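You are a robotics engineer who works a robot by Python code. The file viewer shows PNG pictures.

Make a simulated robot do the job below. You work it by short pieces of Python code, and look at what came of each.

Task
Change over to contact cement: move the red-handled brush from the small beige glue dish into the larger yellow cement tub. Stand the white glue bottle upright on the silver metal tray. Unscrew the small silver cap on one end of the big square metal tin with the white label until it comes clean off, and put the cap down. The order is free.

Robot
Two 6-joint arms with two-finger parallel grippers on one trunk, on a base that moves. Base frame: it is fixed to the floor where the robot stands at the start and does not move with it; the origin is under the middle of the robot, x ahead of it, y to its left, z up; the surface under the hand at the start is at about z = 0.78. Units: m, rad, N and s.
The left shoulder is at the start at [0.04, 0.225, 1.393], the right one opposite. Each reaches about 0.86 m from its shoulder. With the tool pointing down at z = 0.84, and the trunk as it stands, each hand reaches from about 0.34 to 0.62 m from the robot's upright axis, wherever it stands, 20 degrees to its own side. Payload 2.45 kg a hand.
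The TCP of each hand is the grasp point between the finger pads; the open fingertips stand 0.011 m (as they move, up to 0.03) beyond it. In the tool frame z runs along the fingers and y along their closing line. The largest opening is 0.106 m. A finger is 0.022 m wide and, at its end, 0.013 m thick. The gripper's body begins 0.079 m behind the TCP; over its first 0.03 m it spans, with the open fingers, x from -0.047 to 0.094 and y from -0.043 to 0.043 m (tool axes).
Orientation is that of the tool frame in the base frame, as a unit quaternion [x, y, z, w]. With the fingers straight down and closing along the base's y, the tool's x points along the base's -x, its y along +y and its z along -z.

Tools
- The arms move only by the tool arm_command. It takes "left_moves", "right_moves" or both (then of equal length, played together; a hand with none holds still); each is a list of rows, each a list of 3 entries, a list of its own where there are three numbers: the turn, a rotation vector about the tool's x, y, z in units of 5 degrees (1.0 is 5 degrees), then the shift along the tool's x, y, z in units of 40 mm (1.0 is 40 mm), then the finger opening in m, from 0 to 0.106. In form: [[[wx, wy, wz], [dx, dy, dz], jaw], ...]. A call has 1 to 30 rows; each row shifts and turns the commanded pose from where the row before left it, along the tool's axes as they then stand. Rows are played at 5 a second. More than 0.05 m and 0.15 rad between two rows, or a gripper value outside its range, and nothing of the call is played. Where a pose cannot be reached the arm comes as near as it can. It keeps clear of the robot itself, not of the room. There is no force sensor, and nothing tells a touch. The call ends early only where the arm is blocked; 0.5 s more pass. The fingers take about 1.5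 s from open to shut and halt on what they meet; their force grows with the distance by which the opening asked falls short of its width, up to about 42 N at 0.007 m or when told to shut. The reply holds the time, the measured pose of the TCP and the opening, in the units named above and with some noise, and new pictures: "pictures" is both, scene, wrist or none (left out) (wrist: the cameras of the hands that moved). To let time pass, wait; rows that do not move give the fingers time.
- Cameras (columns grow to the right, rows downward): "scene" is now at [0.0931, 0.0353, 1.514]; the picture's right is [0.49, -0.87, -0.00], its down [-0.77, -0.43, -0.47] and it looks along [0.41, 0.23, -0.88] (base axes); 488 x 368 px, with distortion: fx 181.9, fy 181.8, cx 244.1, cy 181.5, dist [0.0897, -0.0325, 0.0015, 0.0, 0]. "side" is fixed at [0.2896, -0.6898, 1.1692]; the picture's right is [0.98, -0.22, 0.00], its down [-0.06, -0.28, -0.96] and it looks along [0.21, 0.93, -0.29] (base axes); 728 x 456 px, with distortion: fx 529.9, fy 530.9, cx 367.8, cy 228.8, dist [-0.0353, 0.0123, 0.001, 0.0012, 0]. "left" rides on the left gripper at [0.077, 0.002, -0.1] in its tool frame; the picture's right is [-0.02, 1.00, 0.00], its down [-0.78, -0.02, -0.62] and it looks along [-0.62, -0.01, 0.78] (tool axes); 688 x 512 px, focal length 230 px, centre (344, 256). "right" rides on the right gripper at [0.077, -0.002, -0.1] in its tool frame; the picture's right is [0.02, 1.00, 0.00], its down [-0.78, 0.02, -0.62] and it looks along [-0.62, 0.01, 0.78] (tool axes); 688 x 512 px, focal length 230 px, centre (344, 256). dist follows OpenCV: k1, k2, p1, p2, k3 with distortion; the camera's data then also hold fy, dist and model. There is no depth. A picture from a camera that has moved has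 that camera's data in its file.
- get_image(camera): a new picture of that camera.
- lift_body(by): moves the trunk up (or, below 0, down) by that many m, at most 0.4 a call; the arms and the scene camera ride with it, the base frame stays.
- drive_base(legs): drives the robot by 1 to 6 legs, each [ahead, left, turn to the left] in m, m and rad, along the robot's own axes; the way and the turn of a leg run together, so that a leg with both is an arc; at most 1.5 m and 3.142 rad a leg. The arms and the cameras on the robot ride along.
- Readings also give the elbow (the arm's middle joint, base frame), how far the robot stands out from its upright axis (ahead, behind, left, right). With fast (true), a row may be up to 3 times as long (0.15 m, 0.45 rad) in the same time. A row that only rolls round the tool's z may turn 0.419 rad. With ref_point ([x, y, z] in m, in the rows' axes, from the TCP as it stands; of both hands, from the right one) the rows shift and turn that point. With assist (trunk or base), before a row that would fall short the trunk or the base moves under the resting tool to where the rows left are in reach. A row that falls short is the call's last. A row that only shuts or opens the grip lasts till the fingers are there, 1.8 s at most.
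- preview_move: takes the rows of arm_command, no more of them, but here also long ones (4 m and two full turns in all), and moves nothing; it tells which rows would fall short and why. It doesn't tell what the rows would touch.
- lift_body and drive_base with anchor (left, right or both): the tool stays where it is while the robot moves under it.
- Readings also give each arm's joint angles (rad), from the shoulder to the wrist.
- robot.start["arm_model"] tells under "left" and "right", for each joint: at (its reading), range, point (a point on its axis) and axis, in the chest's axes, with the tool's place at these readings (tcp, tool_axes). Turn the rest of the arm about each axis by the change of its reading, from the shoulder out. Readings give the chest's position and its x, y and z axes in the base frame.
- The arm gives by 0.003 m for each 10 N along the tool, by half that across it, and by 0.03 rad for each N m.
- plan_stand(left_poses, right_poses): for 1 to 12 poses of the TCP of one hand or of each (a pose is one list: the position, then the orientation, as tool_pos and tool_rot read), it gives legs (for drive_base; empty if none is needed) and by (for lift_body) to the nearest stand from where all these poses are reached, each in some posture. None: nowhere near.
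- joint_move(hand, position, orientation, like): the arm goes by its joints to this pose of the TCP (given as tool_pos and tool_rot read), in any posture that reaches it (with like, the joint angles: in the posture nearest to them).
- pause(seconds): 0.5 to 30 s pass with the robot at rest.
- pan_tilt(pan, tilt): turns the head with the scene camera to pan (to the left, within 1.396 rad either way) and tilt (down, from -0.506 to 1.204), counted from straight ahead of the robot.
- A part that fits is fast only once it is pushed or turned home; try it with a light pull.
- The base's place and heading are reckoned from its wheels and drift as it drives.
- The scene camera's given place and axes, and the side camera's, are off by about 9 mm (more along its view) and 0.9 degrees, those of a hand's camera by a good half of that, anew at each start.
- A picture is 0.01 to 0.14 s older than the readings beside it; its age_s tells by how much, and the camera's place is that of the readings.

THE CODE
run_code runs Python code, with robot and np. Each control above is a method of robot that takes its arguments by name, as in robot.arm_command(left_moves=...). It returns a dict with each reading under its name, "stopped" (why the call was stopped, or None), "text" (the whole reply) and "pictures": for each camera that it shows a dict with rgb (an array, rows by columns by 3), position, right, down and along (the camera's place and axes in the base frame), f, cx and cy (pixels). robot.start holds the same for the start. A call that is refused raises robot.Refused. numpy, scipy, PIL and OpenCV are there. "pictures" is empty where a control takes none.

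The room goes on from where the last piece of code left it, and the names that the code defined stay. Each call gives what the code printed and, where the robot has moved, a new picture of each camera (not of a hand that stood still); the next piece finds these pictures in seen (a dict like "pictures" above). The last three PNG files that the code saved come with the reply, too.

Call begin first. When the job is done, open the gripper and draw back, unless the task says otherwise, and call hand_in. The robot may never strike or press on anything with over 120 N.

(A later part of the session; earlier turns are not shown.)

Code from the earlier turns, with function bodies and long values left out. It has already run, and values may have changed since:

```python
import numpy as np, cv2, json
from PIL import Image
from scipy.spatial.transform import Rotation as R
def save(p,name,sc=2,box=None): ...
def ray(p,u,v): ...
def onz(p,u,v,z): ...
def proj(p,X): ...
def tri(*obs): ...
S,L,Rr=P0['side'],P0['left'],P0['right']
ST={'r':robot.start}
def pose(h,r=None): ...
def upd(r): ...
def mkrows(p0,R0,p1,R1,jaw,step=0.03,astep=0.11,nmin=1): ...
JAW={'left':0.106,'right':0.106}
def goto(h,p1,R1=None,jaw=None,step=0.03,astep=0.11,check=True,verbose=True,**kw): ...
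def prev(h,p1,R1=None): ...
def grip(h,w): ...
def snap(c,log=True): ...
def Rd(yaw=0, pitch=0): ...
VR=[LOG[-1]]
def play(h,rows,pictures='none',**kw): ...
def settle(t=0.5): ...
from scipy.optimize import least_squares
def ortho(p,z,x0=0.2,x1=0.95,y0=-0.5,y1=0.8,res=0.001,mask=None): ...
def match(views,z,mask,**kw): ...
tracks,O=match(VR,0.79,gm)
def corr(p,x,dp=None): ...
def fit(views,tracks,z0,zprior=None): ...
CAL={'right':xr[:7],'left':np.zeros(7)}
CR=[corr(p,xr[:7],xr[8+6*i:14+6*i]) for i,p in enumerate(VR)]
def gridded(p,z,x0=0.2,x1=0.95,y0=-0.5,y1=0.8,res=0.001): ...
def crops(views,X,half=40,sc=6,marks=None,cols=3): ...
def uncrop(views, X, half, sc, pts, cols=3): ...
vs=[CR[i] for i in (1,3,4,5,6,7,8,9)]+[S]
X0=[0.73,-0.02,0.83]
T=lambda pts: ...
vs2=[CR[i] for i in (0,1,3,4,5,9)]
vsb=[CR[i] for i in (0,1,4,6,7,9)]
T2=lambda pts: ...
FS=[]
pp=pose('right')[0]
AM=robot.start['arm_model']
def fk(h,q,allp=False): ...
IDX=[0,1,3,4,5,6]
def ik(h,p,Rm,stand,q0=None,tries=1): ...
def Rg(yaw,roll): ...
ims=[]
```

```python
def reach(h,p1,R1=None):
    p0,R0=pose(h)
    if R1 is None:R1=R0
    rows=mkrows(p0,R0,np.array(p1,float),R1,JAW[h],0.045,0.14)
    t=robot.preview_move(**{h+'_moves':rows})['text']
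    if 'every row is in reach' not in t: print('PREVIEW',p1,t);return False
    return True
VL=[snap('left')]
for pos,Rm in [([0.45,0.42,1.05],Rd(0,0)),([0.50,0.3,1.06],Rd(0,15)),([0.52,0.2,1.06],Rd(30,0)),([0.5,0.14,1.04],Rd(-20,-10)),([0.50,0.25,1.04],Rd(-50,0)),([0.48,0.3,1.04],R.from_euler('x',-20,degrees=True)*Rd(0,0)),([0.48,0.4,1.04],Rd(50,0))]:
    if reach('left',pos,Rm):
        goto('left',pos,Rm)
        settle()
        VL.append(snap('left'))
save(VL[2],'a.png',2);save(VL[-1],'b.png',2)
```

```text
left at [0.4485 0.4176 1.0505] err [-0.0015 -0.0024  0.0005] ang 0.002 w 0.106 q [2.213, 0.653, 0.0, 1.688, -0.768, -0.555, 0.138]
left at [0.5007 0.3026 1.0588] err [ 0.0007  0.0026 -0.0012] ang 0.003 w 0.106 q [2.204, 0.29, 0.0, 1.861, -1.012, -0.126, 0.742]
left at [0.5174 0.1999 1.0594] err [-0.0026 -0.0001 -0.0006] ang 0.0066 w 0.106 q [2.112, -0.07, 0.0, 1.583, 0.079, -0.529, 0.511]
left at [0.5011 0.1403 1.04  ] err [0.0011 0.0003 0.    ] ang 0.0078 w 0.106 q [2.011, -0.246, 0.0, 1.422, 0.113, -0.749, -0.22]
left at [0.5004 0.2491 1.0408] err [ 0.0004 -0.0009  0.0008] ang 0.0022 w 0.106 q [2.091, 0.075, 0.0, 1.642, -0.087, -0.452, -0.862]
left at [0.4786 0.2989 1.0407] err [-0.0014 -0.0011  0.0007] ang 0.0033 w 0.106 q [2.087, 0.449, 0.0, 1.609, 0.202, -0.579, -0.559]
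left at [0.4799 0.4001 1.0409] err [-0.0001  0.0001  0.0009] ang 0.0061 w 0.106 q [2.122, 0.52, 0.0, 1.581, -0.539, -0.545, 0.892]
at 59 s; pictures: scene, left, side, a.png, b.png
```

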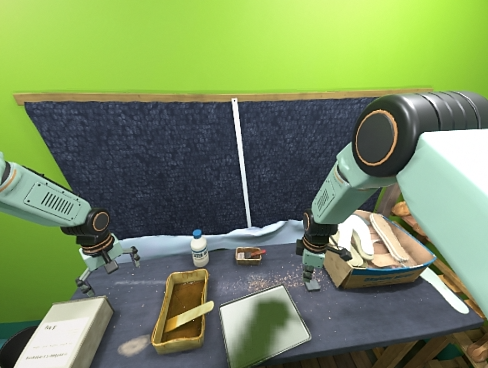

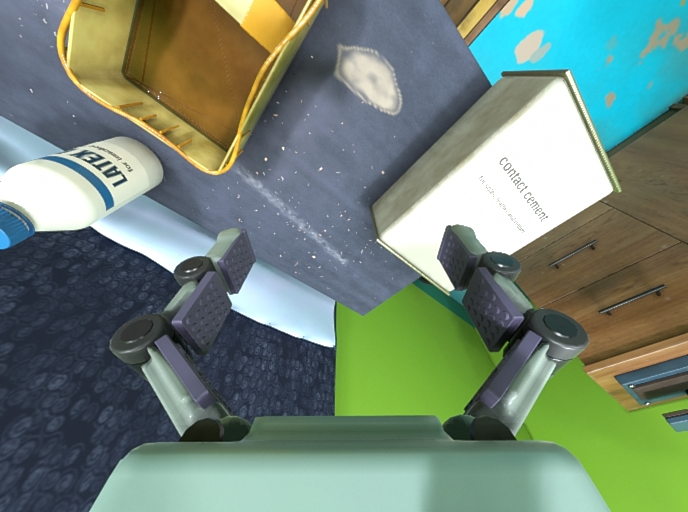

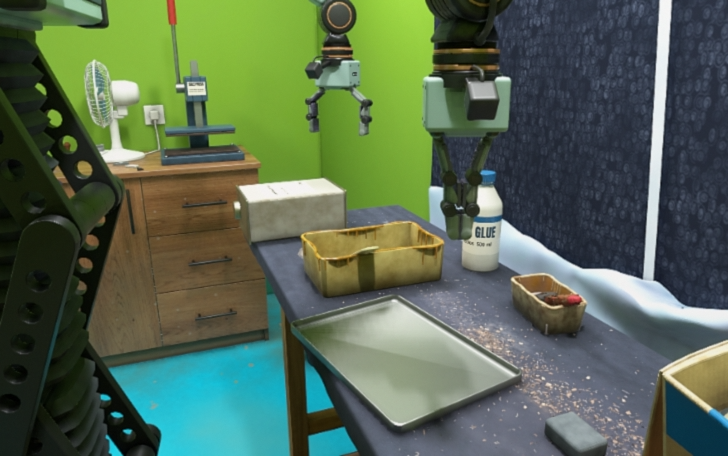

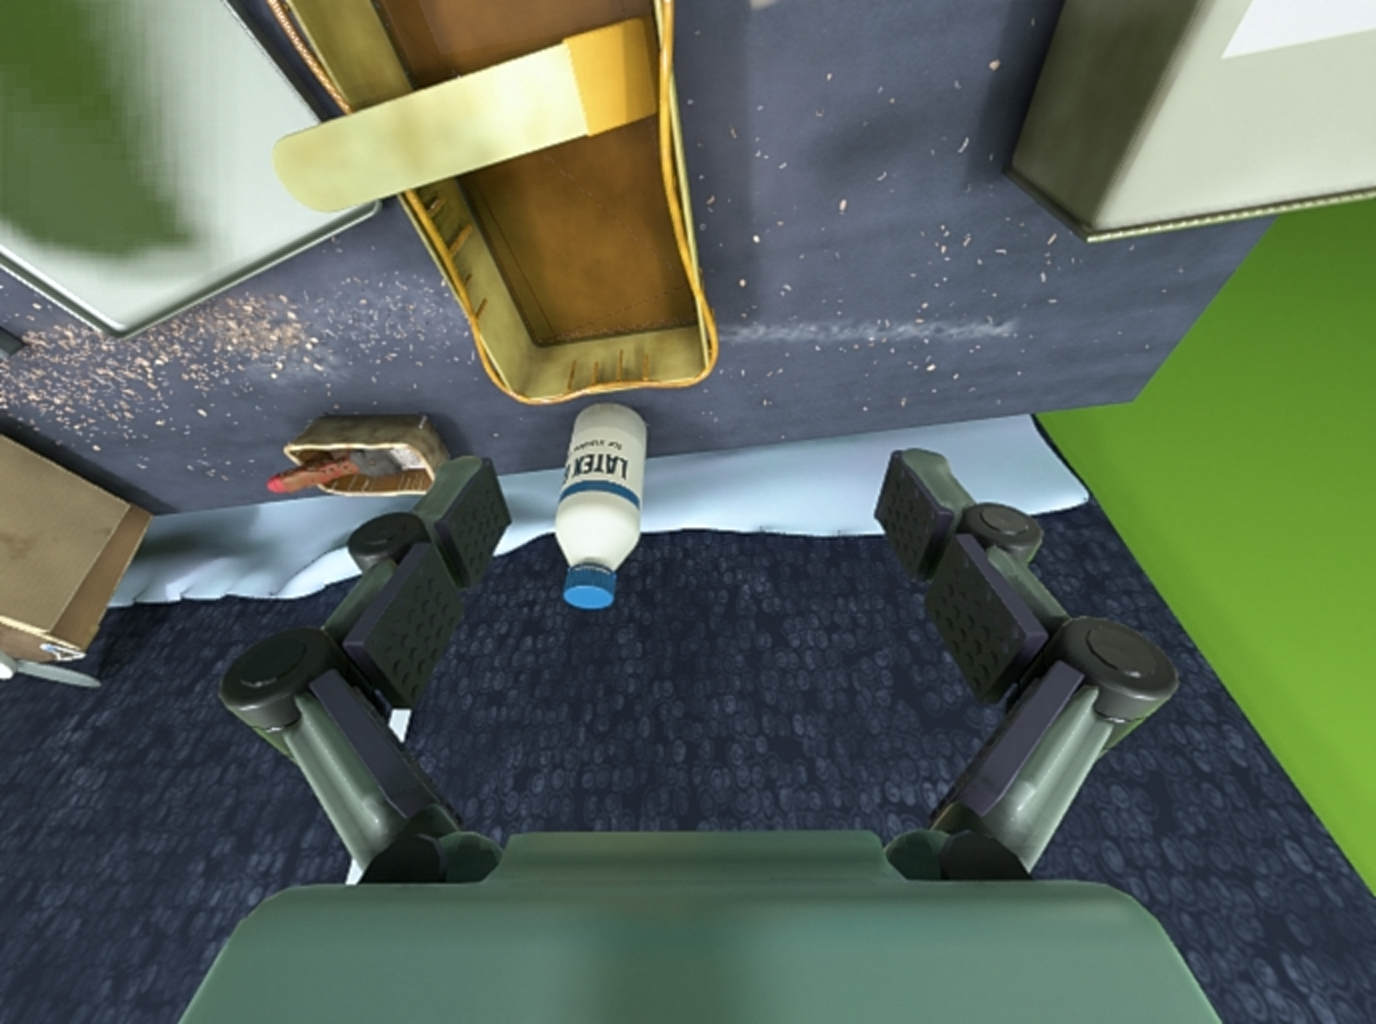

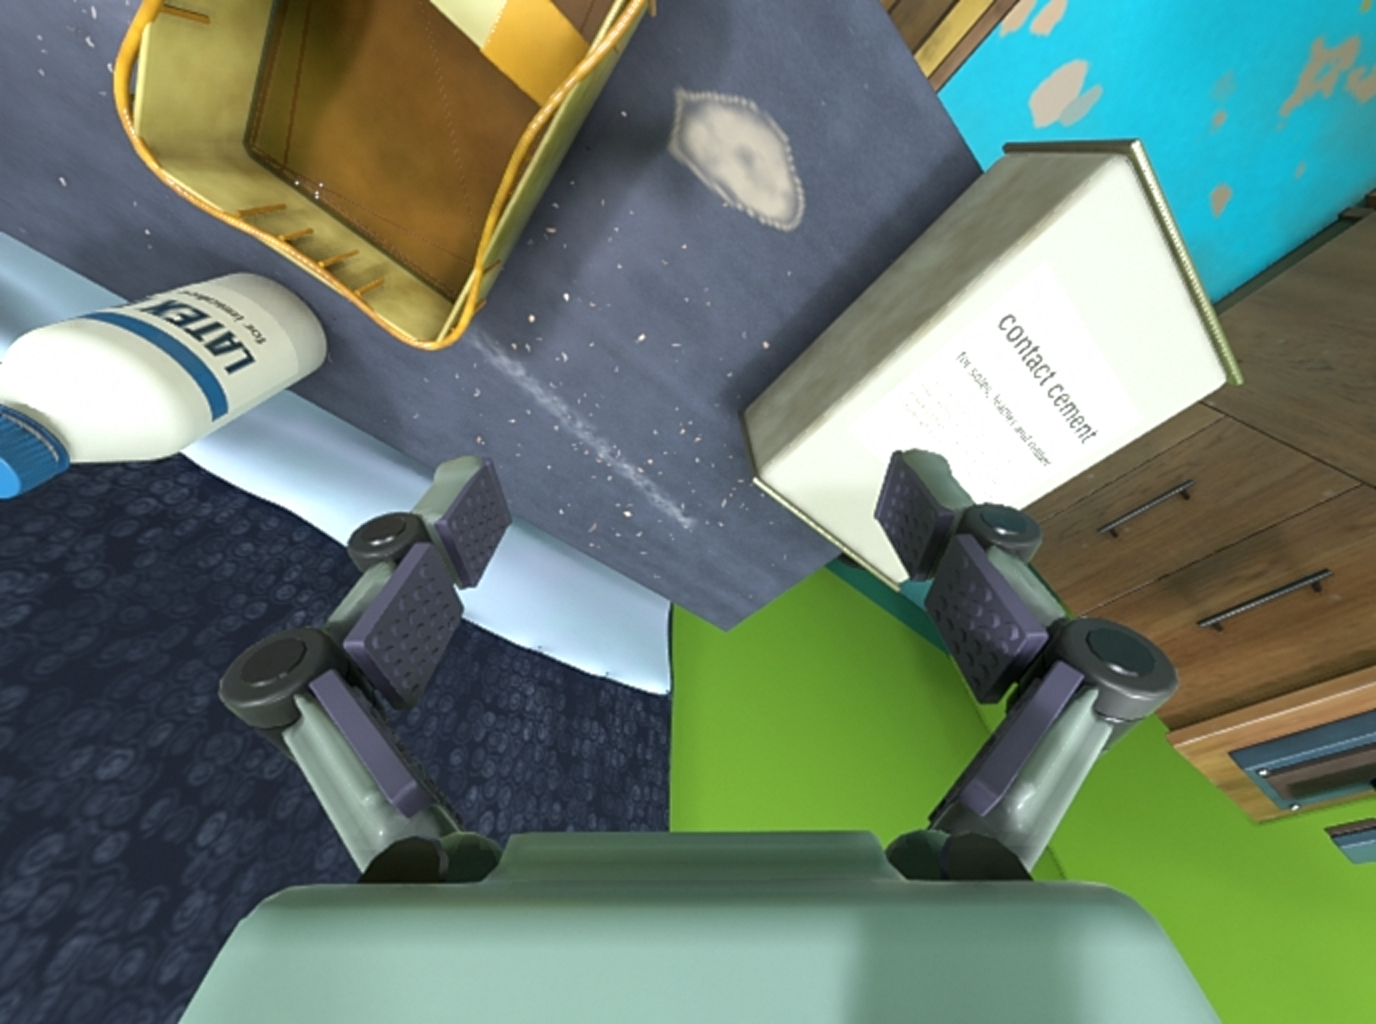

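```python
gmL=np.full((512,688),255,np.uint8)
cv2.fillPoly(gmL,[np.array([[75,512],[120,435],[140,410],[100,335],[215,215],[265,220],[260,300],[250,405],[440,405],[425,290],[425,215],[480,215],[600,320],[560,400],[585,440],[620,512]])],0)
trL,OL=match(VL,0.779,gmL)
print(len(trL),np.bincount([j for t in trL for j,_ in t]))
xl=fit(VL,trL,0.779)
CAL['left']=xl[:7]
CL=[corr(p,xl[:7],xl[8+6*i:14+6*i]) for i,p in enumerate(VL)]
kw=dict(x0=0.3,x1=0.8,y0=0.0,y1=0.5)
Image.fromarray(np.vstack([np.hstack([gridded(CL[i],z,**kw) for i in (2,3,4)]) for z in (0.783,0.855)])).save('a.png')
kw=dict(x0=0.15,x1=0.65,y0=0.3,y1=0.8)
Image.fromarray(np.vstack([np.hstack([gridded(CL[i],z,**kw) for i in (0,1,7)]) for z in (0.779,0.893)])).save('b.png')
```

```text
161 [ 82 135 155  59 115  99  56 113]
x [ 0.0001  0.001   0.0023  0.0015 -0.0007  0.0001  0.0015  0.7835] sd [0.0006 0.0012 0.0016 0.0017 0.0017 0.0021 0.0021 0.0019] med err 0.06459276838390338
[[ 0.0001  0.      0.0002  0.0004 -0.0009  0.0002]
 [-0.0002 -0.0001  0.     -0.0003  0.0008  0.001 ]
 [ 0.     -0.0004  0.     -0.0008  0.     -0.001 ]
 [ 0.0001  0.      0.      0.0001 -0.0006 -0.0011]
 [-0.0002 -0.0001  0.0005  0.0001  0.001  -0.0007]
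 [-0.0002  0.0003 -0.0002  0.0005  0.0018  0.0002]
 [ 0.0007 -0.     -0.0007  0.0008 -0.0012  0.0001]
 [-0.0002  0.0002  0.0002  0.0015  0.0008  0.0013]]
at 59 s; pictures: a.png, b.png
```

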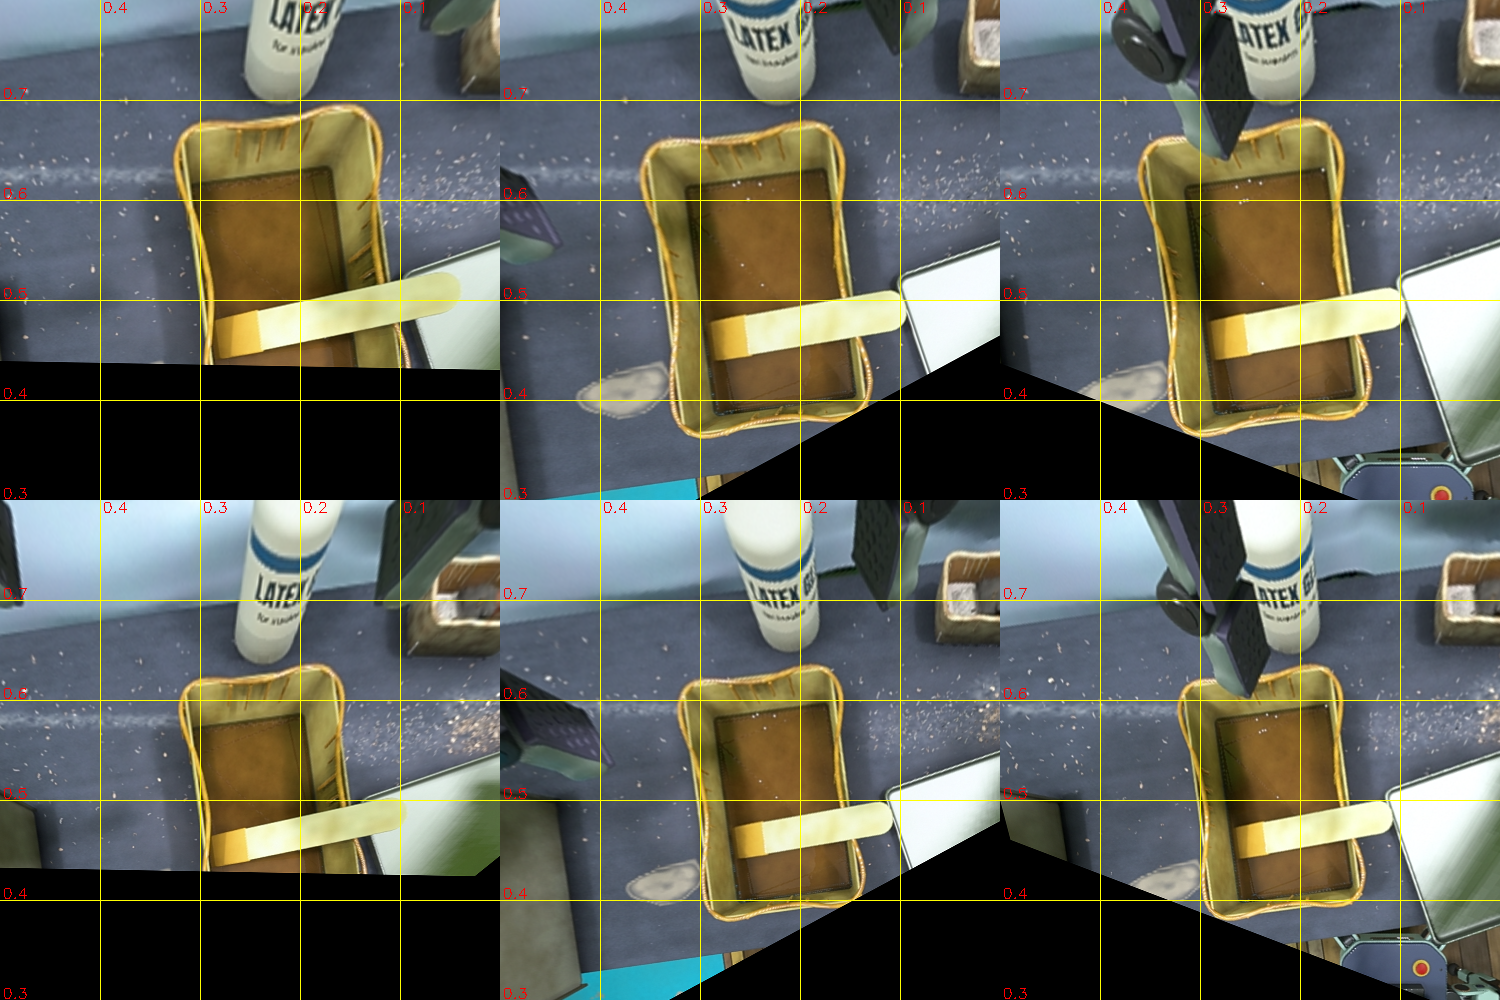

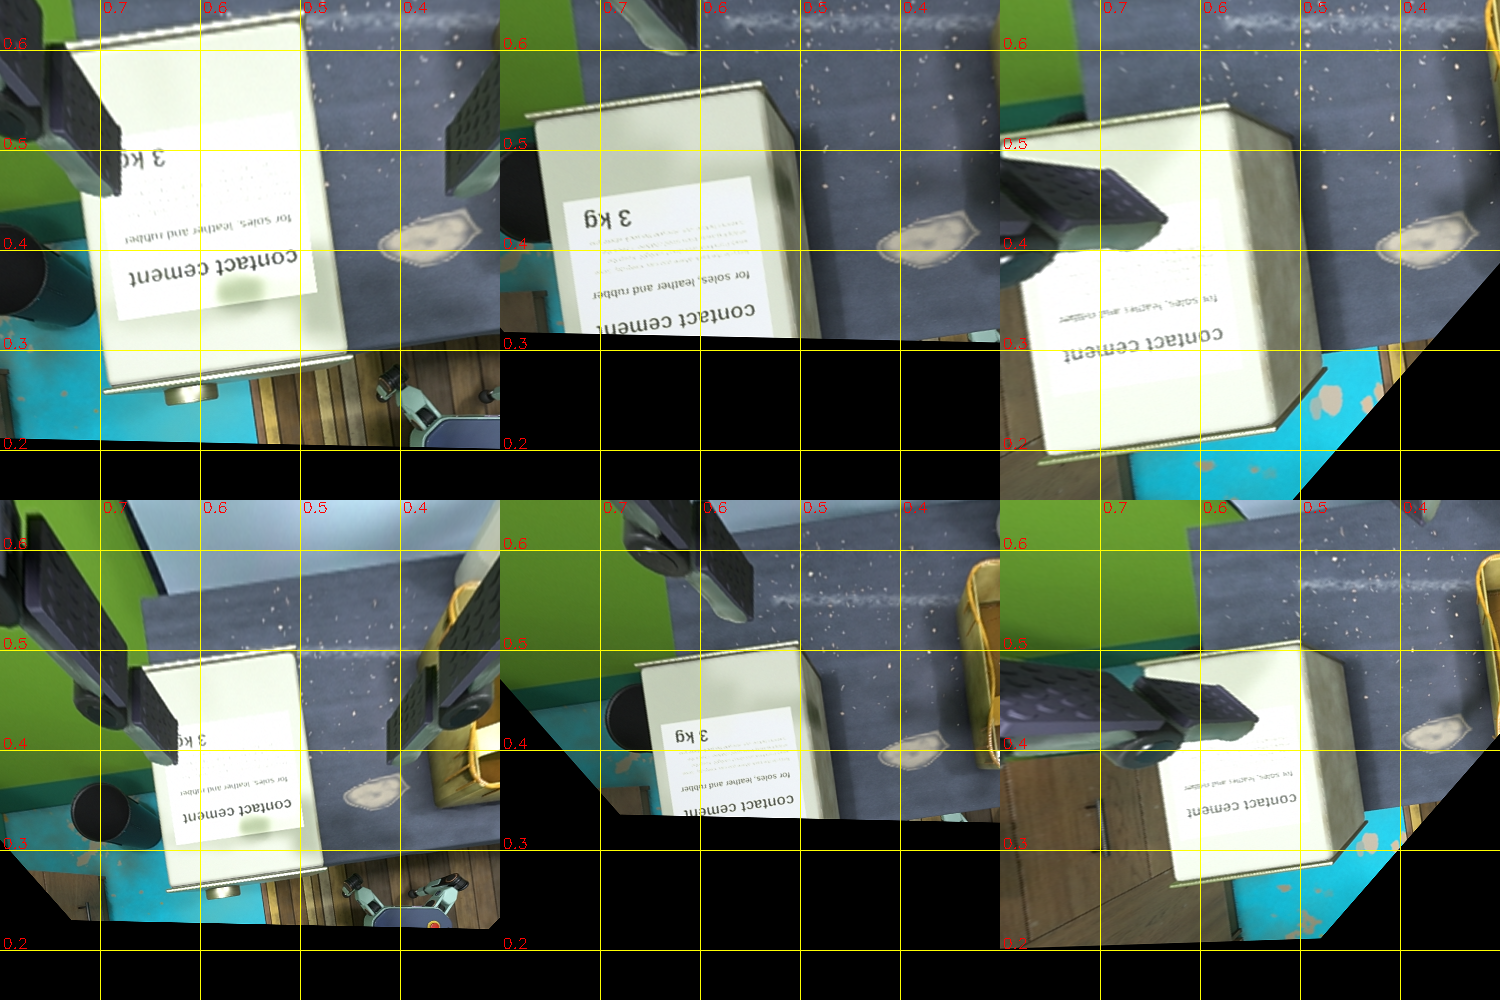

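```python
xr=fit(VR,tracks,0.78,0.78);xl=fit(VL,trL,0.78,0.78)
CAL={'right':xr[:7],'left':xl[:7]};ZT=0.78
CR=[corr(p,xr[:7],xr[8+6*i:14+6*i]) for i,p in enumerate(VR)]
CL=[corr(p,xl[:7],xl[8+6*i:14+6*i]) for i,p in enumerate(VL)]
goto('left',[0.33,0.55,1.1],Rd(50,0))
if reach('left',[0.03,0.66,1.1],Rd(80,0)): goto('left',[0.03,0.66,1.1],Rd(80,0))
goto('right',[0.53,-0.2,1.03],Rd(75,0),jaw=0.045)
r=upd(robot.lift_body(by=-0.18,anchor='right'));print(r['text'])
```

```text
x [-0.0006  0.0038 -0.0049  0.0068  0.0018 -0.0024  0.0007  0.7795] sd [0.0008 0.0008 0.0012 0.0017 0.0022 0.0027 0.0018 0.0008] med err 0.04792345315483715
[[ 0.      0.0003  0.     -0.0003 -0.0001  0.0025]
 [-0.0001 -0.0003  0.0002 -0.0009 -0.0001 -0.0013]
 [-0.0003 -0.0005  0.0005 -0.0006  0.001   0.0002]
 [-0.      0.0003 -0.0001  0.0004 -0.0004  0.0004]
 [ 0.0002  0.0004 -0.0003 -0.0006 -0.0001 -0.0003]
 [ 0.0001  0.     -0.0003  0.0006  0.0001  0.0002]
 [-0.0001  0.0001  0.0002  0.0005  0.0004  0.0006]
 [ 0.0004 -0.0003 -0.0004 -0.0008 -0.0003 -0.0005]
 [-0.0001 -0.0001  0.0002  0.0009 -0.0006 -0.0018]
 [-0.      0.0002  0.      0.0006 -0.0001 -0.0003]]
x [ 0.0002 -0.0004  0.0041  0.0017 -0.0009  0.0002  0.0015  0.7807] sd [0.0006 0.0009 0.0012 0.0017 0.0017 0.0021 0.0021 0.0009] med err 0.06594844031261005
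[[ 0.      0.0001  0.0002  0.0005 -0.0007  0.0003]
 [-0.0002 -0.0001 -0.     -0.0003  0.0008  0.0011]
 [-0.0002 -0.0004  0.     -0.001   0.0009 -0.001 ]
 [ 0.0001 -0.0001 -0.     -0.0002 -0.0007 -0.0012]
 [-0.0001 -0.0002  0.0005 -0.0004  0.0004 -0.001 ]
 [-0.0001  0.0003 -0.0002  0.0003  0.0018  0.0002]
 [ 0.0006  0.0002 -0.0007  0.0016 -0.0012  0.0005]
 [-0.0002  0.0002  0.0001  0.0015  0.0007  0.0013]]
left at [0.3713 0.5095 1.0842] err [ 0.0413 -0.0405 -0.0158] ang 0.0041 w 0.106 q [2.862, 1.555, 0.0, 1.792, -1.616, -1.299, 1.101]
PREVIEW [0.03, 0.66, 1.1] left hand would fall short: row 1, 2, 3, 4, 5, 6, 7, 8, 9 (row 1: the arm can't take that pose from this posture; short by 0.041 m and 0.052 rad; no clear posture reaches the last pose from here; it does with the base 0.3 m ahead and 0.0 to the left and the trunk moved by -0.3; with assist the robot looks for a place from which the rows are in reach)
right at [ 0.5306 -0.1982  1.031 ] err [0.0006 0.0018 0.001 ] ang 0.0045 w 0.0448 q [2.016, -0.072, 0.0, 1.489, 0.058, -0.524, -1.297]
time_s: 65.0
left_tool_pos: [0.3714, 0.5097, 0.9059]
left_tool_rot: [-0.423, 0.906, -0.001, -0.001]
left_gripper_width: 0.106
left_joint angles: [2.868, 1.56, 0.0, 1.794, -1.621, -1.302, 1.103]
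left_elbow: [0.0691, 0.55, 1.2098]
right_tool_pos: [0.5307, -0.1978, 1.0321]
right_tool_rot: [-0.609, 0.793, -0.002, 0.002]
right_gripper_width: 0.0448
right_joint angles: [2.424, -0.079, 0.0, 1.588, 0.077, -0.831, -1.311]
right_elbow: [0.2755, -0.1977, 1.4381]
trunk travel left (down, up): [-0.325, 0.18]
robot x, y, heading: [-0.0013, -0.0005, -0.005]
stands out: [0.574, 0.328, 0.608, 0.389]
chest position: [0.0001, 0.0001, 1.2125]
chest axes: [[1.0, 0.0, 0.0002], [0.0, 1.0, 0.0], [-0.0002, 0.0, 1.0]]
head pan, tilt: [0.0, 0.501]
at 65 s; pictures: scene, right, left, side
```

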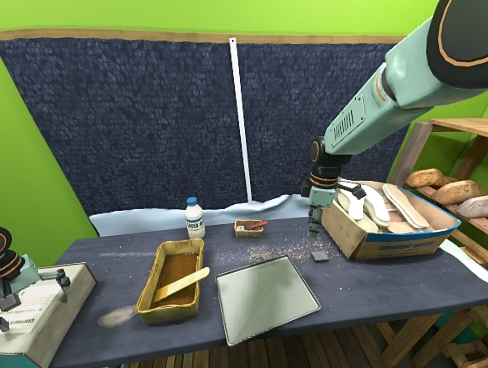

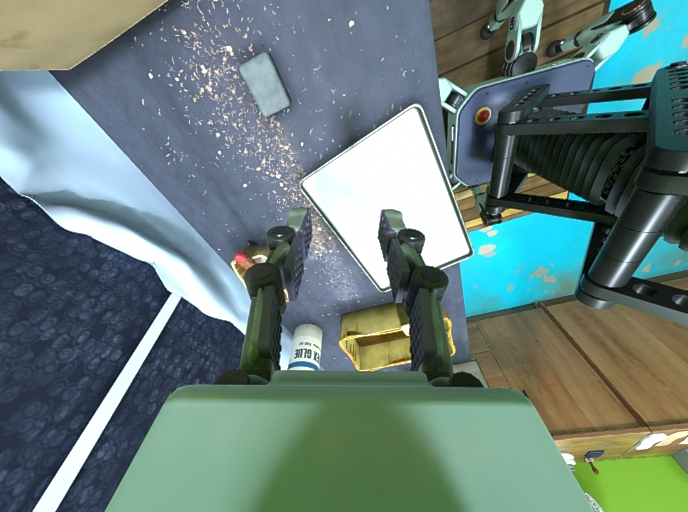

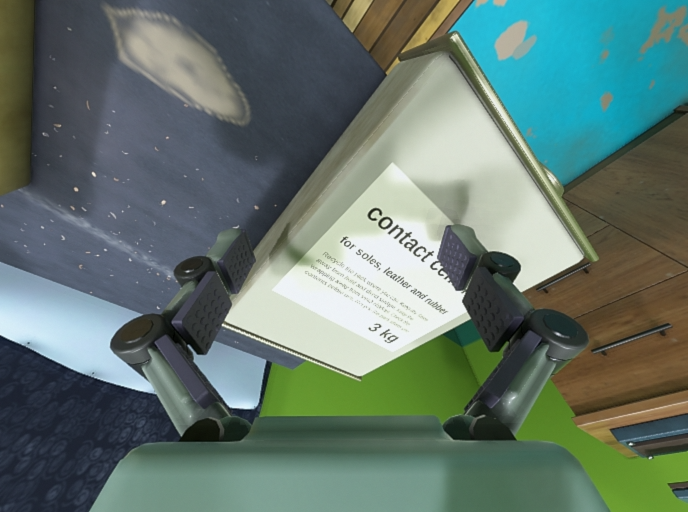

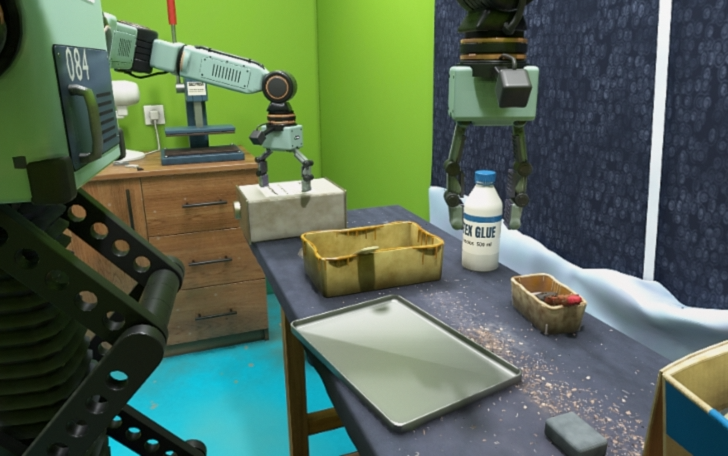

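```python
r=upd(robot.lift_body(by=0.18,anchor='right'));print(pose('left')[0])
_goto=goto
def goto(h,p1,R1=None,tol=0.008,atol=0.04,pre=True,**kw):
    if R1 is None:R1=pose(h)[1]
    if pre and not reach(h,p1,R1): raise RuntimeError('not in reach')
    r=_goto(h,p1,R1,**kw)
    p,Rn=pose(h)
    if r.get('stopped') or np.linalg.norm(p-np.array(p1))>tol or (Rn.inv()*R1).magnitude()>atol: raise RuntimeError('fell short: '+r['text'])
    return r
def stand():
    r=ST['r'];x,y,hd=r['robot x, y, heading'];c=r['chest position'];ax=np.array(r['chest axes'])
    return (c[0],c[1],np.arctan2(ax[0][1],ax[0][0]),c[2]-1.3922)
def shift(a,b,box):
    f=lambda p:cv2.cvtColor(p['rgb'][box[1]:box[3],box[0]:box[2]],cv2.COLOR_RGB2GRAY).astype(np.float32)
    W=np.eye(2,3,dtype=np.float32)
    cc,W=cv2.findTransformECC(f(a),f(b),W,cv2.MOTION_EUCLIDEAN,(3,100,1e-6),None,3)
    return round(cc,3),W[:,2],round(float(np.degrees(np.arcsin(W[1,0]))),2)
sd=snap('side');print('tin shift px',shift(S,sd,(230,172,350,232)))
print(stand())
for nm,q in dict(a=[0.0,0.35,0,1.6,0,0,0],b=[-0.5,0.3,0,0.5,0,0,0],c=[0.3,0.9,0,1.2,0,0,0],d=[1.5,1.5,0,0.8,-1.57,-1.2,0],e=[0.0,0.6,0,0.3,0,0,0]).items():
    p,Rt,pts=fk('left',q,True);print(nm,p,Rt[:,2],'elbow',pts[3],'wrist',pts[5])
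```

```text
[0.3711 0.5092 1.0842]
tin shift px (0.999, array([-0.0202,  0.053 ], dtype=float32), -0.03)
(0.0002, -0.0003, np.float64(0.0), 0.00019999999999997797)
a [-0.5226  0.3415 -0.319 ] [-0.9996 -0.01    0.0273] elbow [ 0.0099  0.3365 -0.3054] wrist [-0.3057  0.3436 -0.325 ]
b [-0.5563  0.4633 -0.552 ] [-0.8226  0.2593 -0.506 ] elbow [-0.1353  0.3211 -0.2582] wrist [-0.3778  0.407  -0.4422]
c [-0.3517  0.6525 -0.4763] [-0.8238  0.2838 -0.4907] elbow [ 0.0709  0.4797 -0.2019] wrist [-0.1729  0.5909 -0.3698]
d [-0.1382  0.8584 -0.2796] [-0.928   0.3171 -0.1955] elbow [ 0.0607  0.5493 -0.0316] wrist [ 0.0632  0.7896 -0.2372]
e [-0.1186  0.7005 -0.695 ] [-0.2954  0.5394 -0.7885] elbow [ 0.0099  0.4086 -0.2683] wrist [-0.0545  0.5834 -0.5239]
at 68 s; pictures: scene, left, side
```

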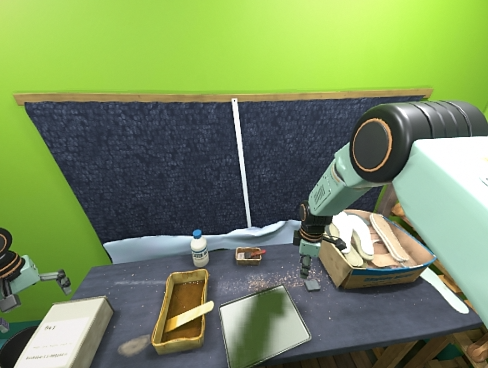

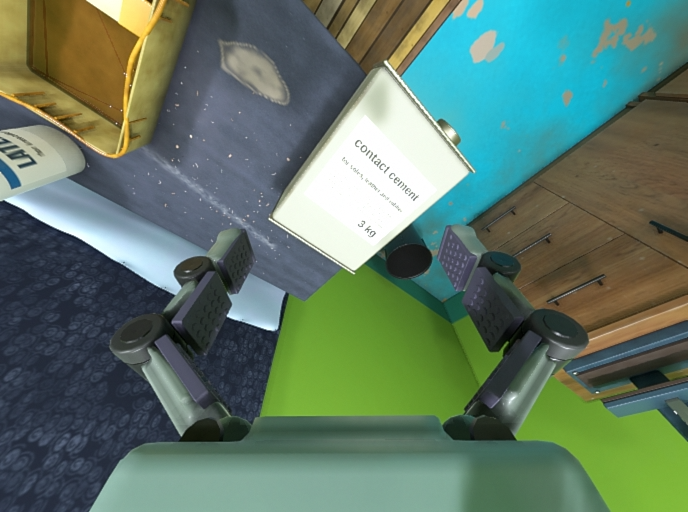

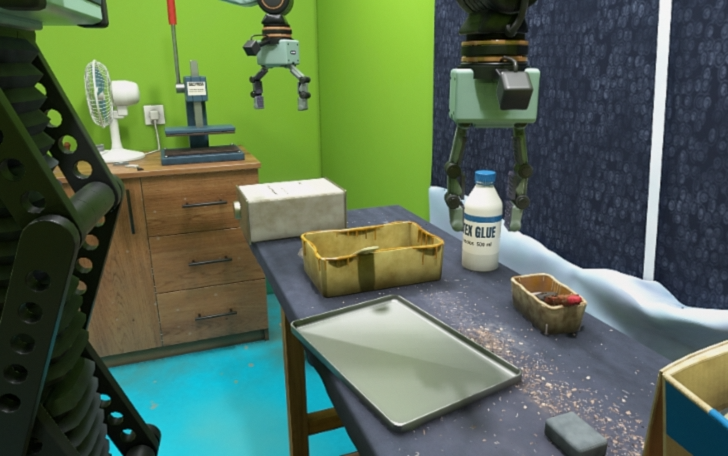

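```python
for p,Rm in [([0.52,0.33,1.25],Rd(0,30)),([0.55,0.33,1.28],Rd(0,45)),([0.5,0.3,1.25],Rd(0,20)),([0.55,0.35,1.3],Rd(0,60))]:
    print(p,ik('left',p,Rm,(0,0,0,0),q0=[2.6,0.3,0,1.8,0,-0.3,0]))
for st in [(0.1,0.0,0,-0.18),(0.1,0.05,0.1,-0.18),(0.06,0.3,0.13,-0.18),(0.05,0.28,0.2,-0.18),(0.0,0.1,0.13,-0.1),(0.0,0.1,0.13,-0.18)]:
    print(st)
    for nm,p,Rm in [('brush',[0.7315,-0.088,0.864],Rg(90,15)),('brushup',[0.70,-0.088,0.98],Rg(90,15)),('tub',[0.56,0.16,0.89],Rg(97,-10)),('bottle',[0.731,0.226,0.905],Rd(0,10)),('tray',[0.48,-0.06,0.905],Rd(0,10))]:
        print('  ',nm,ik('right',p,Rm,st))
print(Rg(90,15).as_matrix())
```

```text
[0.52, 0.33, 1.25] (0.0, array([ 2.7477,  0.5164,  0.    ,  2.0297, -1.1843, -0.33  ,  0.7408]))
[0.55, 0.33, 1.28] (0.0, array([ 2.7781,  0.5656,  0.    ,  2.0868, -2.1689, -0.2688,  1.6608]))
[0.5, 0.3, 1.25] (0.0, array([ 2.7321,  0.3425,  0.    ,  1.9939, -0.6208, -0.4326,  0.3351]))
[0.55, 0.35, 1.3] (0.0, array([ 2.8459,  0.8513,  0.    ,  2.1924,  0.3639,  0.4978, -1.1614]))
(0.1, 0.0, 0, -0.18)
   brush (0.0, array([ 1.7371, -0.1433,  0.    ,  0.7985,  0.3555, -0.93  , -1.6419]))
   brushup (0.0, array([ 2.1134, -0.1711,  0.    ,  1.1722,  0.4341, -0.9412, -1.6815]))
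   tub (0.1801, array([ 1.3556, -0.3514,  0.    ,  0.0849,  0.3674, -1.5675, -1.3561]))
   bottle (0.162, array([ 1.4035, -0.3514,  0.    ,  0.0849,  0.4873, -1.0968,  0.1147]))
   tray (0.0744, array([ 2.3463, -0.3514,  0.    ,  2.1377,  1.5406, -0.4686, -1.2467]))
(0.1, 0.05, 0.1, -0.18)
   brush (0.0, array([ 1.8391,  0.0609,  0.    ,  1.03  ,  0.3367, -0.8263, -1.761 ]))
   brushup (0.0, array([ 2.188 ,  0.0659,  0.    ,  1.3399,  0.2975, -0.857 , -1.7214]))
   tub (0.1278, array([ 1.845 , -0.3514,  0.    ,  0.9856,  0.4136, -1.122 , -1.4693]))
   bottle (0.0837, array([ 1.4452, -0.3514,  0.    ,  0.0849,  0.199 , -1.1746,  0.3599]))
   tray (0.0237, array([ 2.4071, -0.3514,  0.    ,  2.2936,  1.8562, -0.2959, -1.4896]))
(0.06, 0.3, 0.13, -0.18)
   brush (0.0107, array([ 1.4333,  0.4787,  0.    ,  0.1869,  0.3171, -1.3247, -2.    ]))
   brushup (0.0, array([ 1.9705,  0.5506,  0.    ,  0.779 ,  0.0405, -1.2349, -1.9606]))
   tub (0.0, array([ 2.1909, -0.1952,  0.    ,  1.7361, -0.1141, -0.498 , -1.3046]))
   bottle (0.0, array([ 1.9071, -0.1341,  0.    ,  1.0024, -0.0009, -0.7331,  0.261 ]))
   tray (0.003, array([ 2.8351,  1.5718,  0.    ,  2.1447, -1.8653, -1.1971,  0.7647]))
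(0.05, 0.28, 0.2, -0.18)
   brush (0.0042, array([ 1.4269,  0.5286,  0.    ,  0.1869,  0.3281, -1.3423, -1.9838]))
   brushup (0.0, array([ 2.0422,  0.6214,  0.    ,  0.8777, -0.0243, -1.1792, -1.9157]))
   tub (0.0, array([ 2.1887, -0.143 ,  0.    ,  1.7397, -0.1727, -0.5047, -1.2245]))
   bottle (0.0, array([ 1.9094, -0.0856,  0.    ,  1.0108, -0.0302, -0.7299,  0.304 ]))
   tray (0.0136, array([ 2.8291,  1.5719,  0.    ,  2.1565, -1.8788, -1.2427,  0.8494]))
(0.0, 0.1, 0.13, -0.1)
   brush (0.0391, array([ 1.3261,  0.1565,  0.    ,  0.1869,  0.3316, -1.0312, -1.728 ]))
   brushup (0.0, array([ 1.5924,  0.1721,  0.    ,  0.3704,  0.2726, -1.2444, -1.7037]))
   tub (0.0353, array([ 1.2863, -0.3514,  0.    ,  0.0849, -0.1524, -1.3796, -1.1656]))
   bottle (0.0664, array([ 1.3778, -0.3514,  0.    ,  0.1841, -0.1573, -0.8361,  0.5362]))
   tray (0.0, array([ 2.0812, -0.0368,  0.    ,  1.921 ,  0.6968,  0.0162, -0.5339]))
(0.0, 0.1, 0.13, -0.18)
   brush (0.024, array([ 1.4488,  0.1647,  0.    ,  0.1869,  0.2965, -1.1981, -1.6917]))
   brushup (0.0, array([ 1.8093,  0.1779,  0.    ,  0.5502,  0.2299, -1.2743, -1.683 ]))
   tub (0.0468, array([ 1.7626, -0.3514,  0.    ,  0.7368,  0.0734, -1.1651, -1.2447]))
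   bottle (0.0545, array([ 1.5017, -0.3514,  0.    ,  0.1774, -0.0799, -0.988 ,  0.4989]))
   tray (0.0, array([ 2.3199, -0.0422,  0.    ,  2.0271,  0.0042, -0.12  ,  0.1594]))
[[-0.     -1.      0.    ]
 [-0.9659  0.      0.2588]
 [-0.2588  0.     -0.9659]]
at 68 s; pictures: none, as the robot has not moved
```

```python
def Rh(yaw,roll,pitch=90): return Rd(yaw,pitch)*R.from_euler('z',roll,degrees=True)
print(Rh(7.5,0).as_matrix())
np.random.seed(0)
def sols(h,p,Rm,st,n=14):
    out=[]
    for e,q in ik(h,p,Rm,st,tries=n):
        if e<0.002 and not any(np.abs(q-o).max()<0.05 for o in out): out.append(q)
    return out
for st in [(0,0,0,0),(0,0,0,-0.18),(0,0,0,-0.35),(-0.2,0.2,0.13,-0.18),(-0.35,0.3,0.13,-0.18),(-0.45,0.25,0.13,-0.18),(-0.45,0.25,0.13,-0.35)]:
    print(st)
    for q in sols('left',[0.232,0.587,0.835],Rh(7.5,180),st):
        print('   ',q,'elbow',fk('left',q,True)[2][3])
kw=dict(x0=-0.6,x1=0.7,y0=-0.65,y1=0.65,res=0.002)
Image.fromarray(np.hstack([ortho(corr(FS[4][1],CAL['right']),z,**kw)[0] for z in (0.0,0.25)])).save('a.png')
```

```text
[[-0.     -0.1305  0.9914]
 [-0.      0.9914  0.1305]
 [-1.      0.     -0.    ]]
(0, 0, 0, 0)
(0, 0, 0, -0.18)
    [ 1.9415  2.0135  0.      1.5257  1.2521 -1.2172 -0.0048] elbow [-0.0791  0.5187 -0.0785]
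(0, 0, 0, -0.35)
(-0.2, 0.2, 0.13, -0.18)
    [ 1.4367  0.363   0.      1.7809  2.7613 -1.9007 -0.078 ] elbow [ 0.3371  0.3405 -0.0703]
(-0.35, 0.3, 0.13, -0.18)
(-0.45, 0.25, 0.13, -0.18)
(-0.45, 0.25, 0.13, -0.35)
at 68 s; pictures: a.png
```

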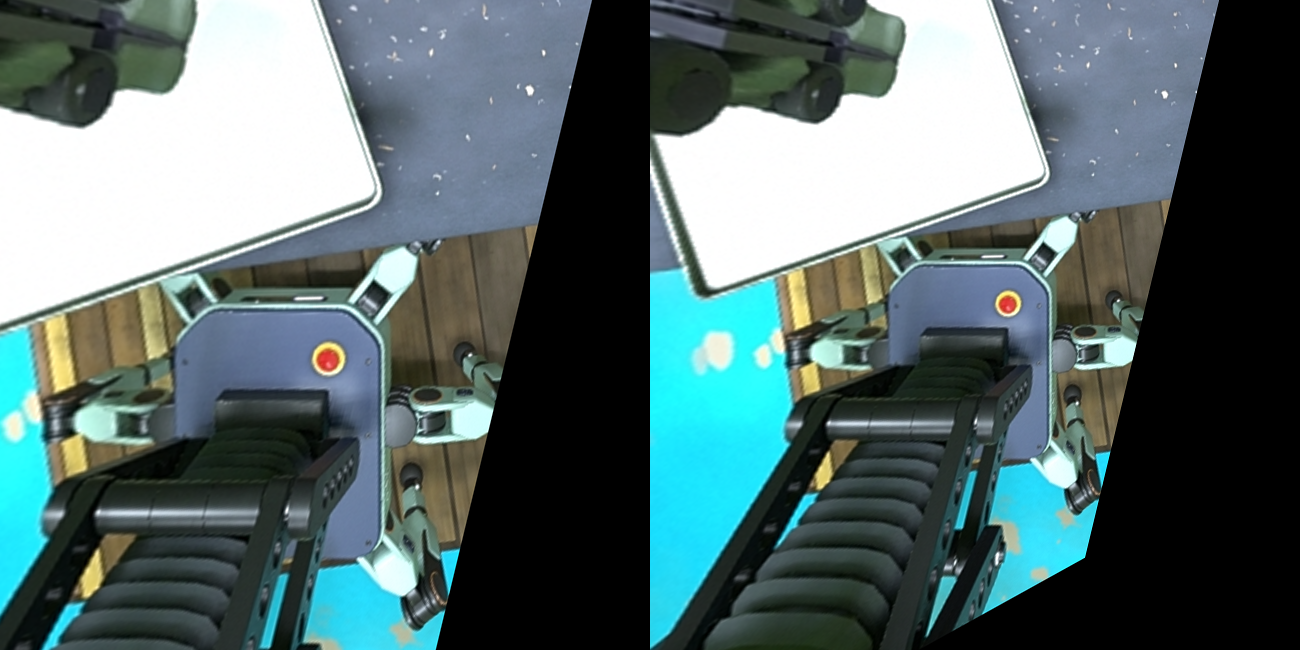

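```python
for st in [(0,0,0,-0.18),(-0.2,0.2,0.13,-0.18),(-0.35,0.25,0.13,-0.1),(-0.45,0.25,0.13,-0.18),(-0.55,0.25,0.13,-0.3)]:
    print(st)
    for q in sols('left',[0.232,0.587,0.835],Rh(7.5,90),st,10):
        print('   ',q,'elbow',fk('left',q,True)[2][3])
print('look')
for p,Rm in [([0.15,0.45,0.72],Rd(0,20)),([0.12,0.5,0.75],Rd(0,20)),([0.17,0.42,0.72],Rd(10,10))]:
    print(p)
    for q in sols('left',p,Rm,(0,0,0,0),8): print('   ',q,'elbow',fk('left',q,True)[2][3])
r=upd(robot.pan_tilt(pan=0.35,tilt=0.72))
save(r['pictures']['scene'],'a.png',3)
```

```text
(0, 0, 0, -0.18)
    [ 1.9416  2.0135  0.      1.5259 -1.8894  1.2169 -1.576 ] elbow [-0.0791  0.5187 -0.0785]
(-0.2, 0.2, 0.13, -0.18)
    [ 1.4366  0.3626  0.      1.7807 -0.3799  1.9006 -1.6488] elbow [ 0.3371  0.3404 -0.0704]
(-0.35, 0.25, 0.13, -0.1)
    [ 1.184   0.0656  0.      1.0394 -0.0606  1.427  -1.5374] elbow [ 0.329   0.2464 -0.1501]
(-0.45, 0.25, 0.13, -0.18)
    [ 1.3504  0.0383  0.      0.9415 -0.0399  1.1623 -1.5467] elbow [ 0.3504  0.2375 -0.1003]
(-0.55, 0.25, 0.13, -0.3)
    [ 1.5062  0.0131  0.      0.741  -0.0169  0.8056 -1.5584] elbow [ 0.3624  0.2293 -0.0509]
look
[0.15, 0.45, 0.72]
    [ 0.8806  0.6043  0.      1.44   -0.6555  0.9334  0.0922] elbow [ 0.2271  0.4098 -0.1934]
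[0.12, 0.5, 0.75]
    [ 0.8993  0.7812  0.      1.4576 -0.8361  0.9422  0.0984] elbow [ 0.2019  0.454  -0.1671]
    [2.269  2.3603 0.     1.4576 1.0592 0.2799 2.8496] elbow [-0.1176  0.4539 -0.1714]
    [ 2.2689  2.3602  0.      1.4577 -2.0831 -0.28   -0.2913] elbow [-0.1176  0.4539 -0.1714]
[0.17, 0.42, 0.72]
    [ 1.0235  0.5349  0.      1.5246 -0.5157  0.6791  0.1719] elbow [ 0.2631  0.3908 -0.1711]
    [ 1.0215  0.5376  0.      1.5187  2.6086 -0.6761 -2.952 ] elbow [ 0.2624  0.3915 -0.1714]
at 70 s; pictures: scene, side, a.png
```

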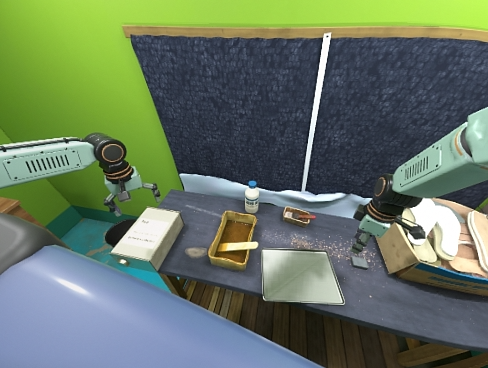

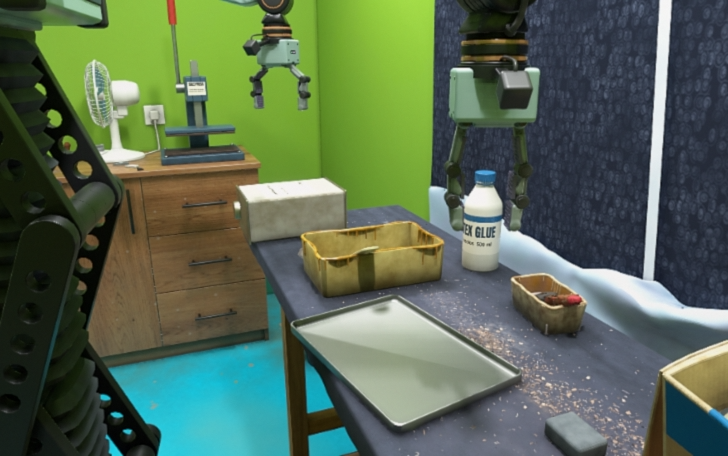

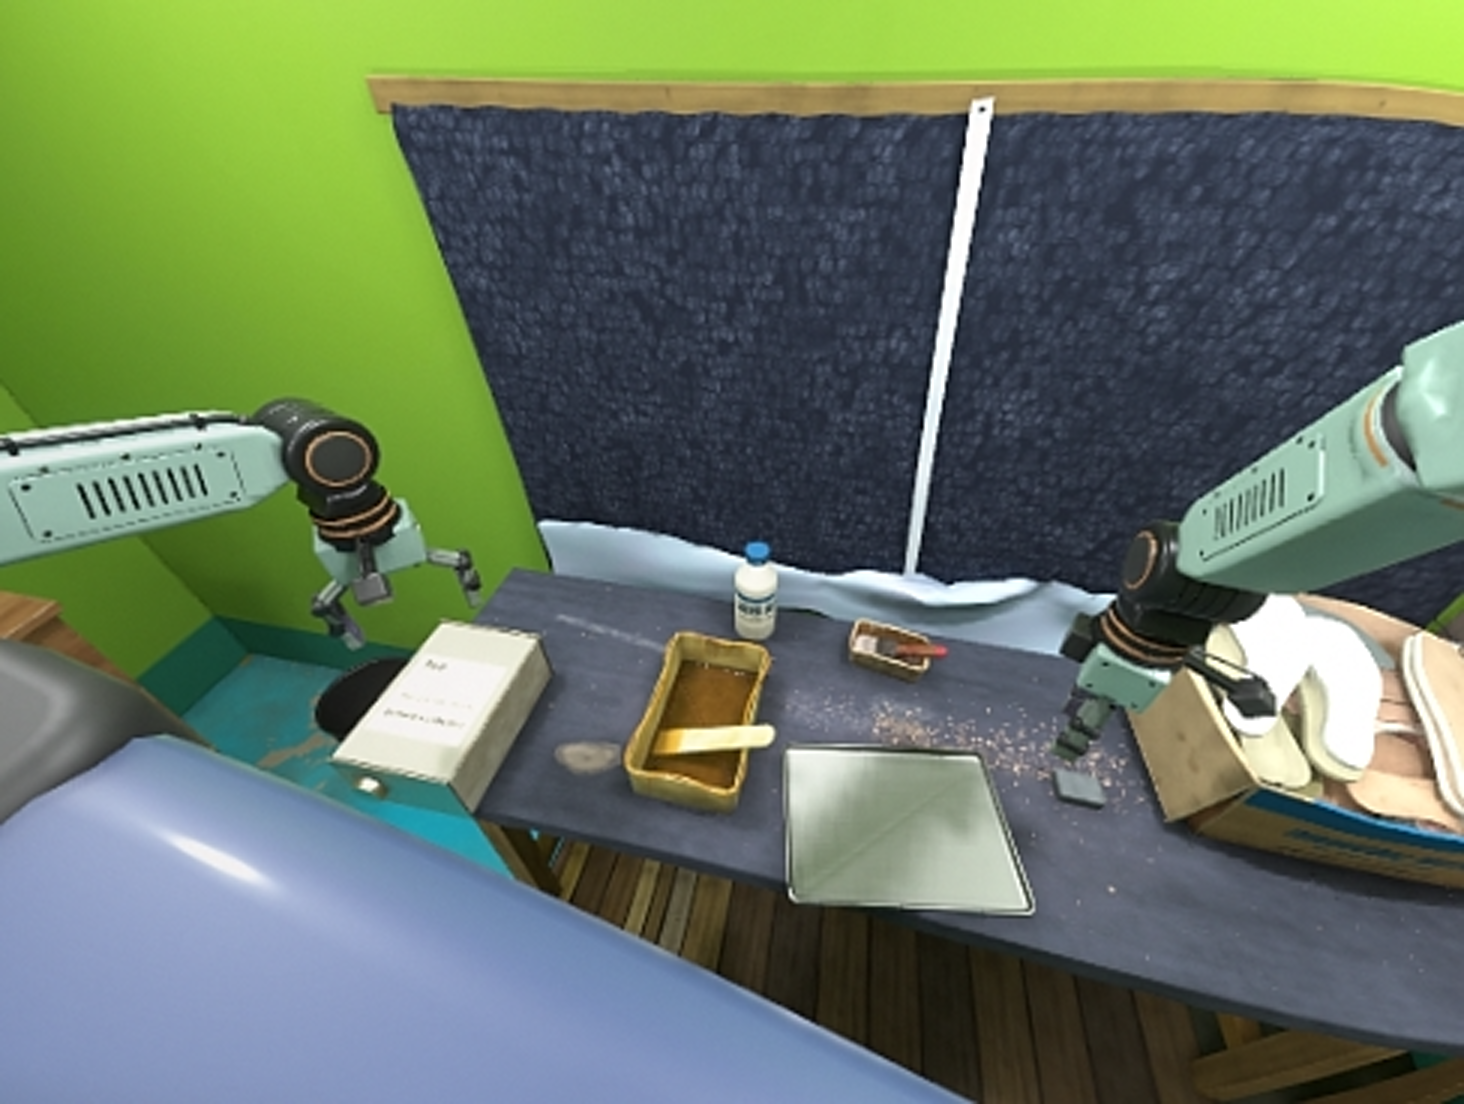

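```python
H=r['pictures']['scene']
def planar(o1,o2):
    (a,d),(b,e)=ray(*o1),ray(*o2)
    t=np.linalg.solve(np.c_[d[:2],-e[:2]],(b-a)[:2]);return (a+t[0]*d),(b+t[1]*e)
print('leg front-left edge',planar((S,289,420),(H,497/3,850/3)))
print('leg right edge',planar((S,307,420),(H,545/3,860/3)))
print('knee FL',tri((CL[0],490/2,178/2),(CL[4],*proj(CL[4],[0.3,0.22,0.25])[0])))
print('knee FR',tri((CR[0],700/2,32/2),(CR[4],630/2,218/2),(CR[5],315,78),(CL[0],205/2,185/2)))
print('mat edge',onz(H,570/3,880/3,0),onz(CL[0],742/2,160/2,0),onz(CL[0],735/2,0,0))
```

```text
leg front-left edge (array([0.3474, 0.5516, 0.2601]), array([0.3474, 0.5516, 0.4973]))
leg right edge (array([0.3936, 0.5225, 0.2739]), array([0.3936, 0.5225, 0.3546]))
knee FL (array([0.2941, 0.2197, 0.2331]), [0.0034, 0.0034])
knee FR (array([ 0.2885, -0.2139,  0.2438]), [0.0068, 0.0022, 0.007, 0.0022])
mat edge [0.4578 0.5838 0.    ] [0.2817 0.6214 0.    ] [0.0758 0.5995 0.    ]
at 70 s; pictures: none, as the robot has not moved
```

```python
st=(0.08,0.15,0.4,-0.18)
for nm,p,Rm in [('brush',[0.7315,-0.088,0.864],Rg(90,15)),('brushup',[0.70,-0.088,0.98],Rg(90,15)),('tub',[0.56,0.16,0.89],Rg(97,-10)),('tubup',[0.56,0.16,1.0],Rg(97,-10)),('bottle',[0.731,0.226,0.905],Rd(20,10)),('bottleup',[0.68,0.15,1.03],Rd(20,10)),('tray',[0.48,-0.06,0.905],Rd(0,10))]:
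    print('  ',nm,ik('right',p,Rm,st))
goto('left',[0.48,0.34,1.12],Rd(10,10))
goto('left',[0.5,0.3,1.25],Rd(0,20))
goto('right',[0.5,-0.27,1.13],Rd(60,0))
```

```text
brush (0.0, array([ 2.0218,  0.7214,  0.    ,  1.2473, -0.058 , -0.7421, -1.7861]))
   brushup (0.0, array([ 2.4801,  0.879 ,  0.    ,  1.5134, -0.5254, -0.8819, -1.4223]))
   tub (0.0, array([ 2.2279, -0.2982,  0.    ,  1.8114,  0.0826, -0.4999, -1.1382]))
   tubup (0.0, array([ 2.5143, -0.3192,  0.    ,  1.8686,  0.1678, -0.7254, -1.2453]))
   bottle (0.0, array([ 1.9973, -0.0934,  0.    ,  1.2055,  0.025 , -0.6173,  0.1202]))
   bottleup (0.0, array([ 2.4513,  0.0206,  0.    ,  1.6601, -0.0384, -0.6168,  0.0658]))
   tray (0.0157, array([ 2.7472,  1.5729,  0.    ,  2.4633, -2.0372, -1.3409,  1.3701]))
left at [0.4827 0.3406 1.1206] err [0.0027 0.0006 0.0006] ang 0.0045 w 0.106 q [2.396, 0.436, 0.0, 1.89, -0.827, -0.398, 0.602]
left at [0.4965 0.2998 1.2494] err [-0.0035 -0.0002 -0.0006] ang 0.0095 w 0.106 q [2.737, 0.349, 0.0, 2.009, -0.635, -0.428, 0.342]
right at [ 0.4976 -0.2709  1.1329] err [-0.0024 -0.0009  0.0029] ang 0.0082 w 0.0448 q [2.327, 0.148, 0.0, 1.728, -0.187, -0.599, -1.0]
at 77 s; pictures: scene, right, left, side
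```

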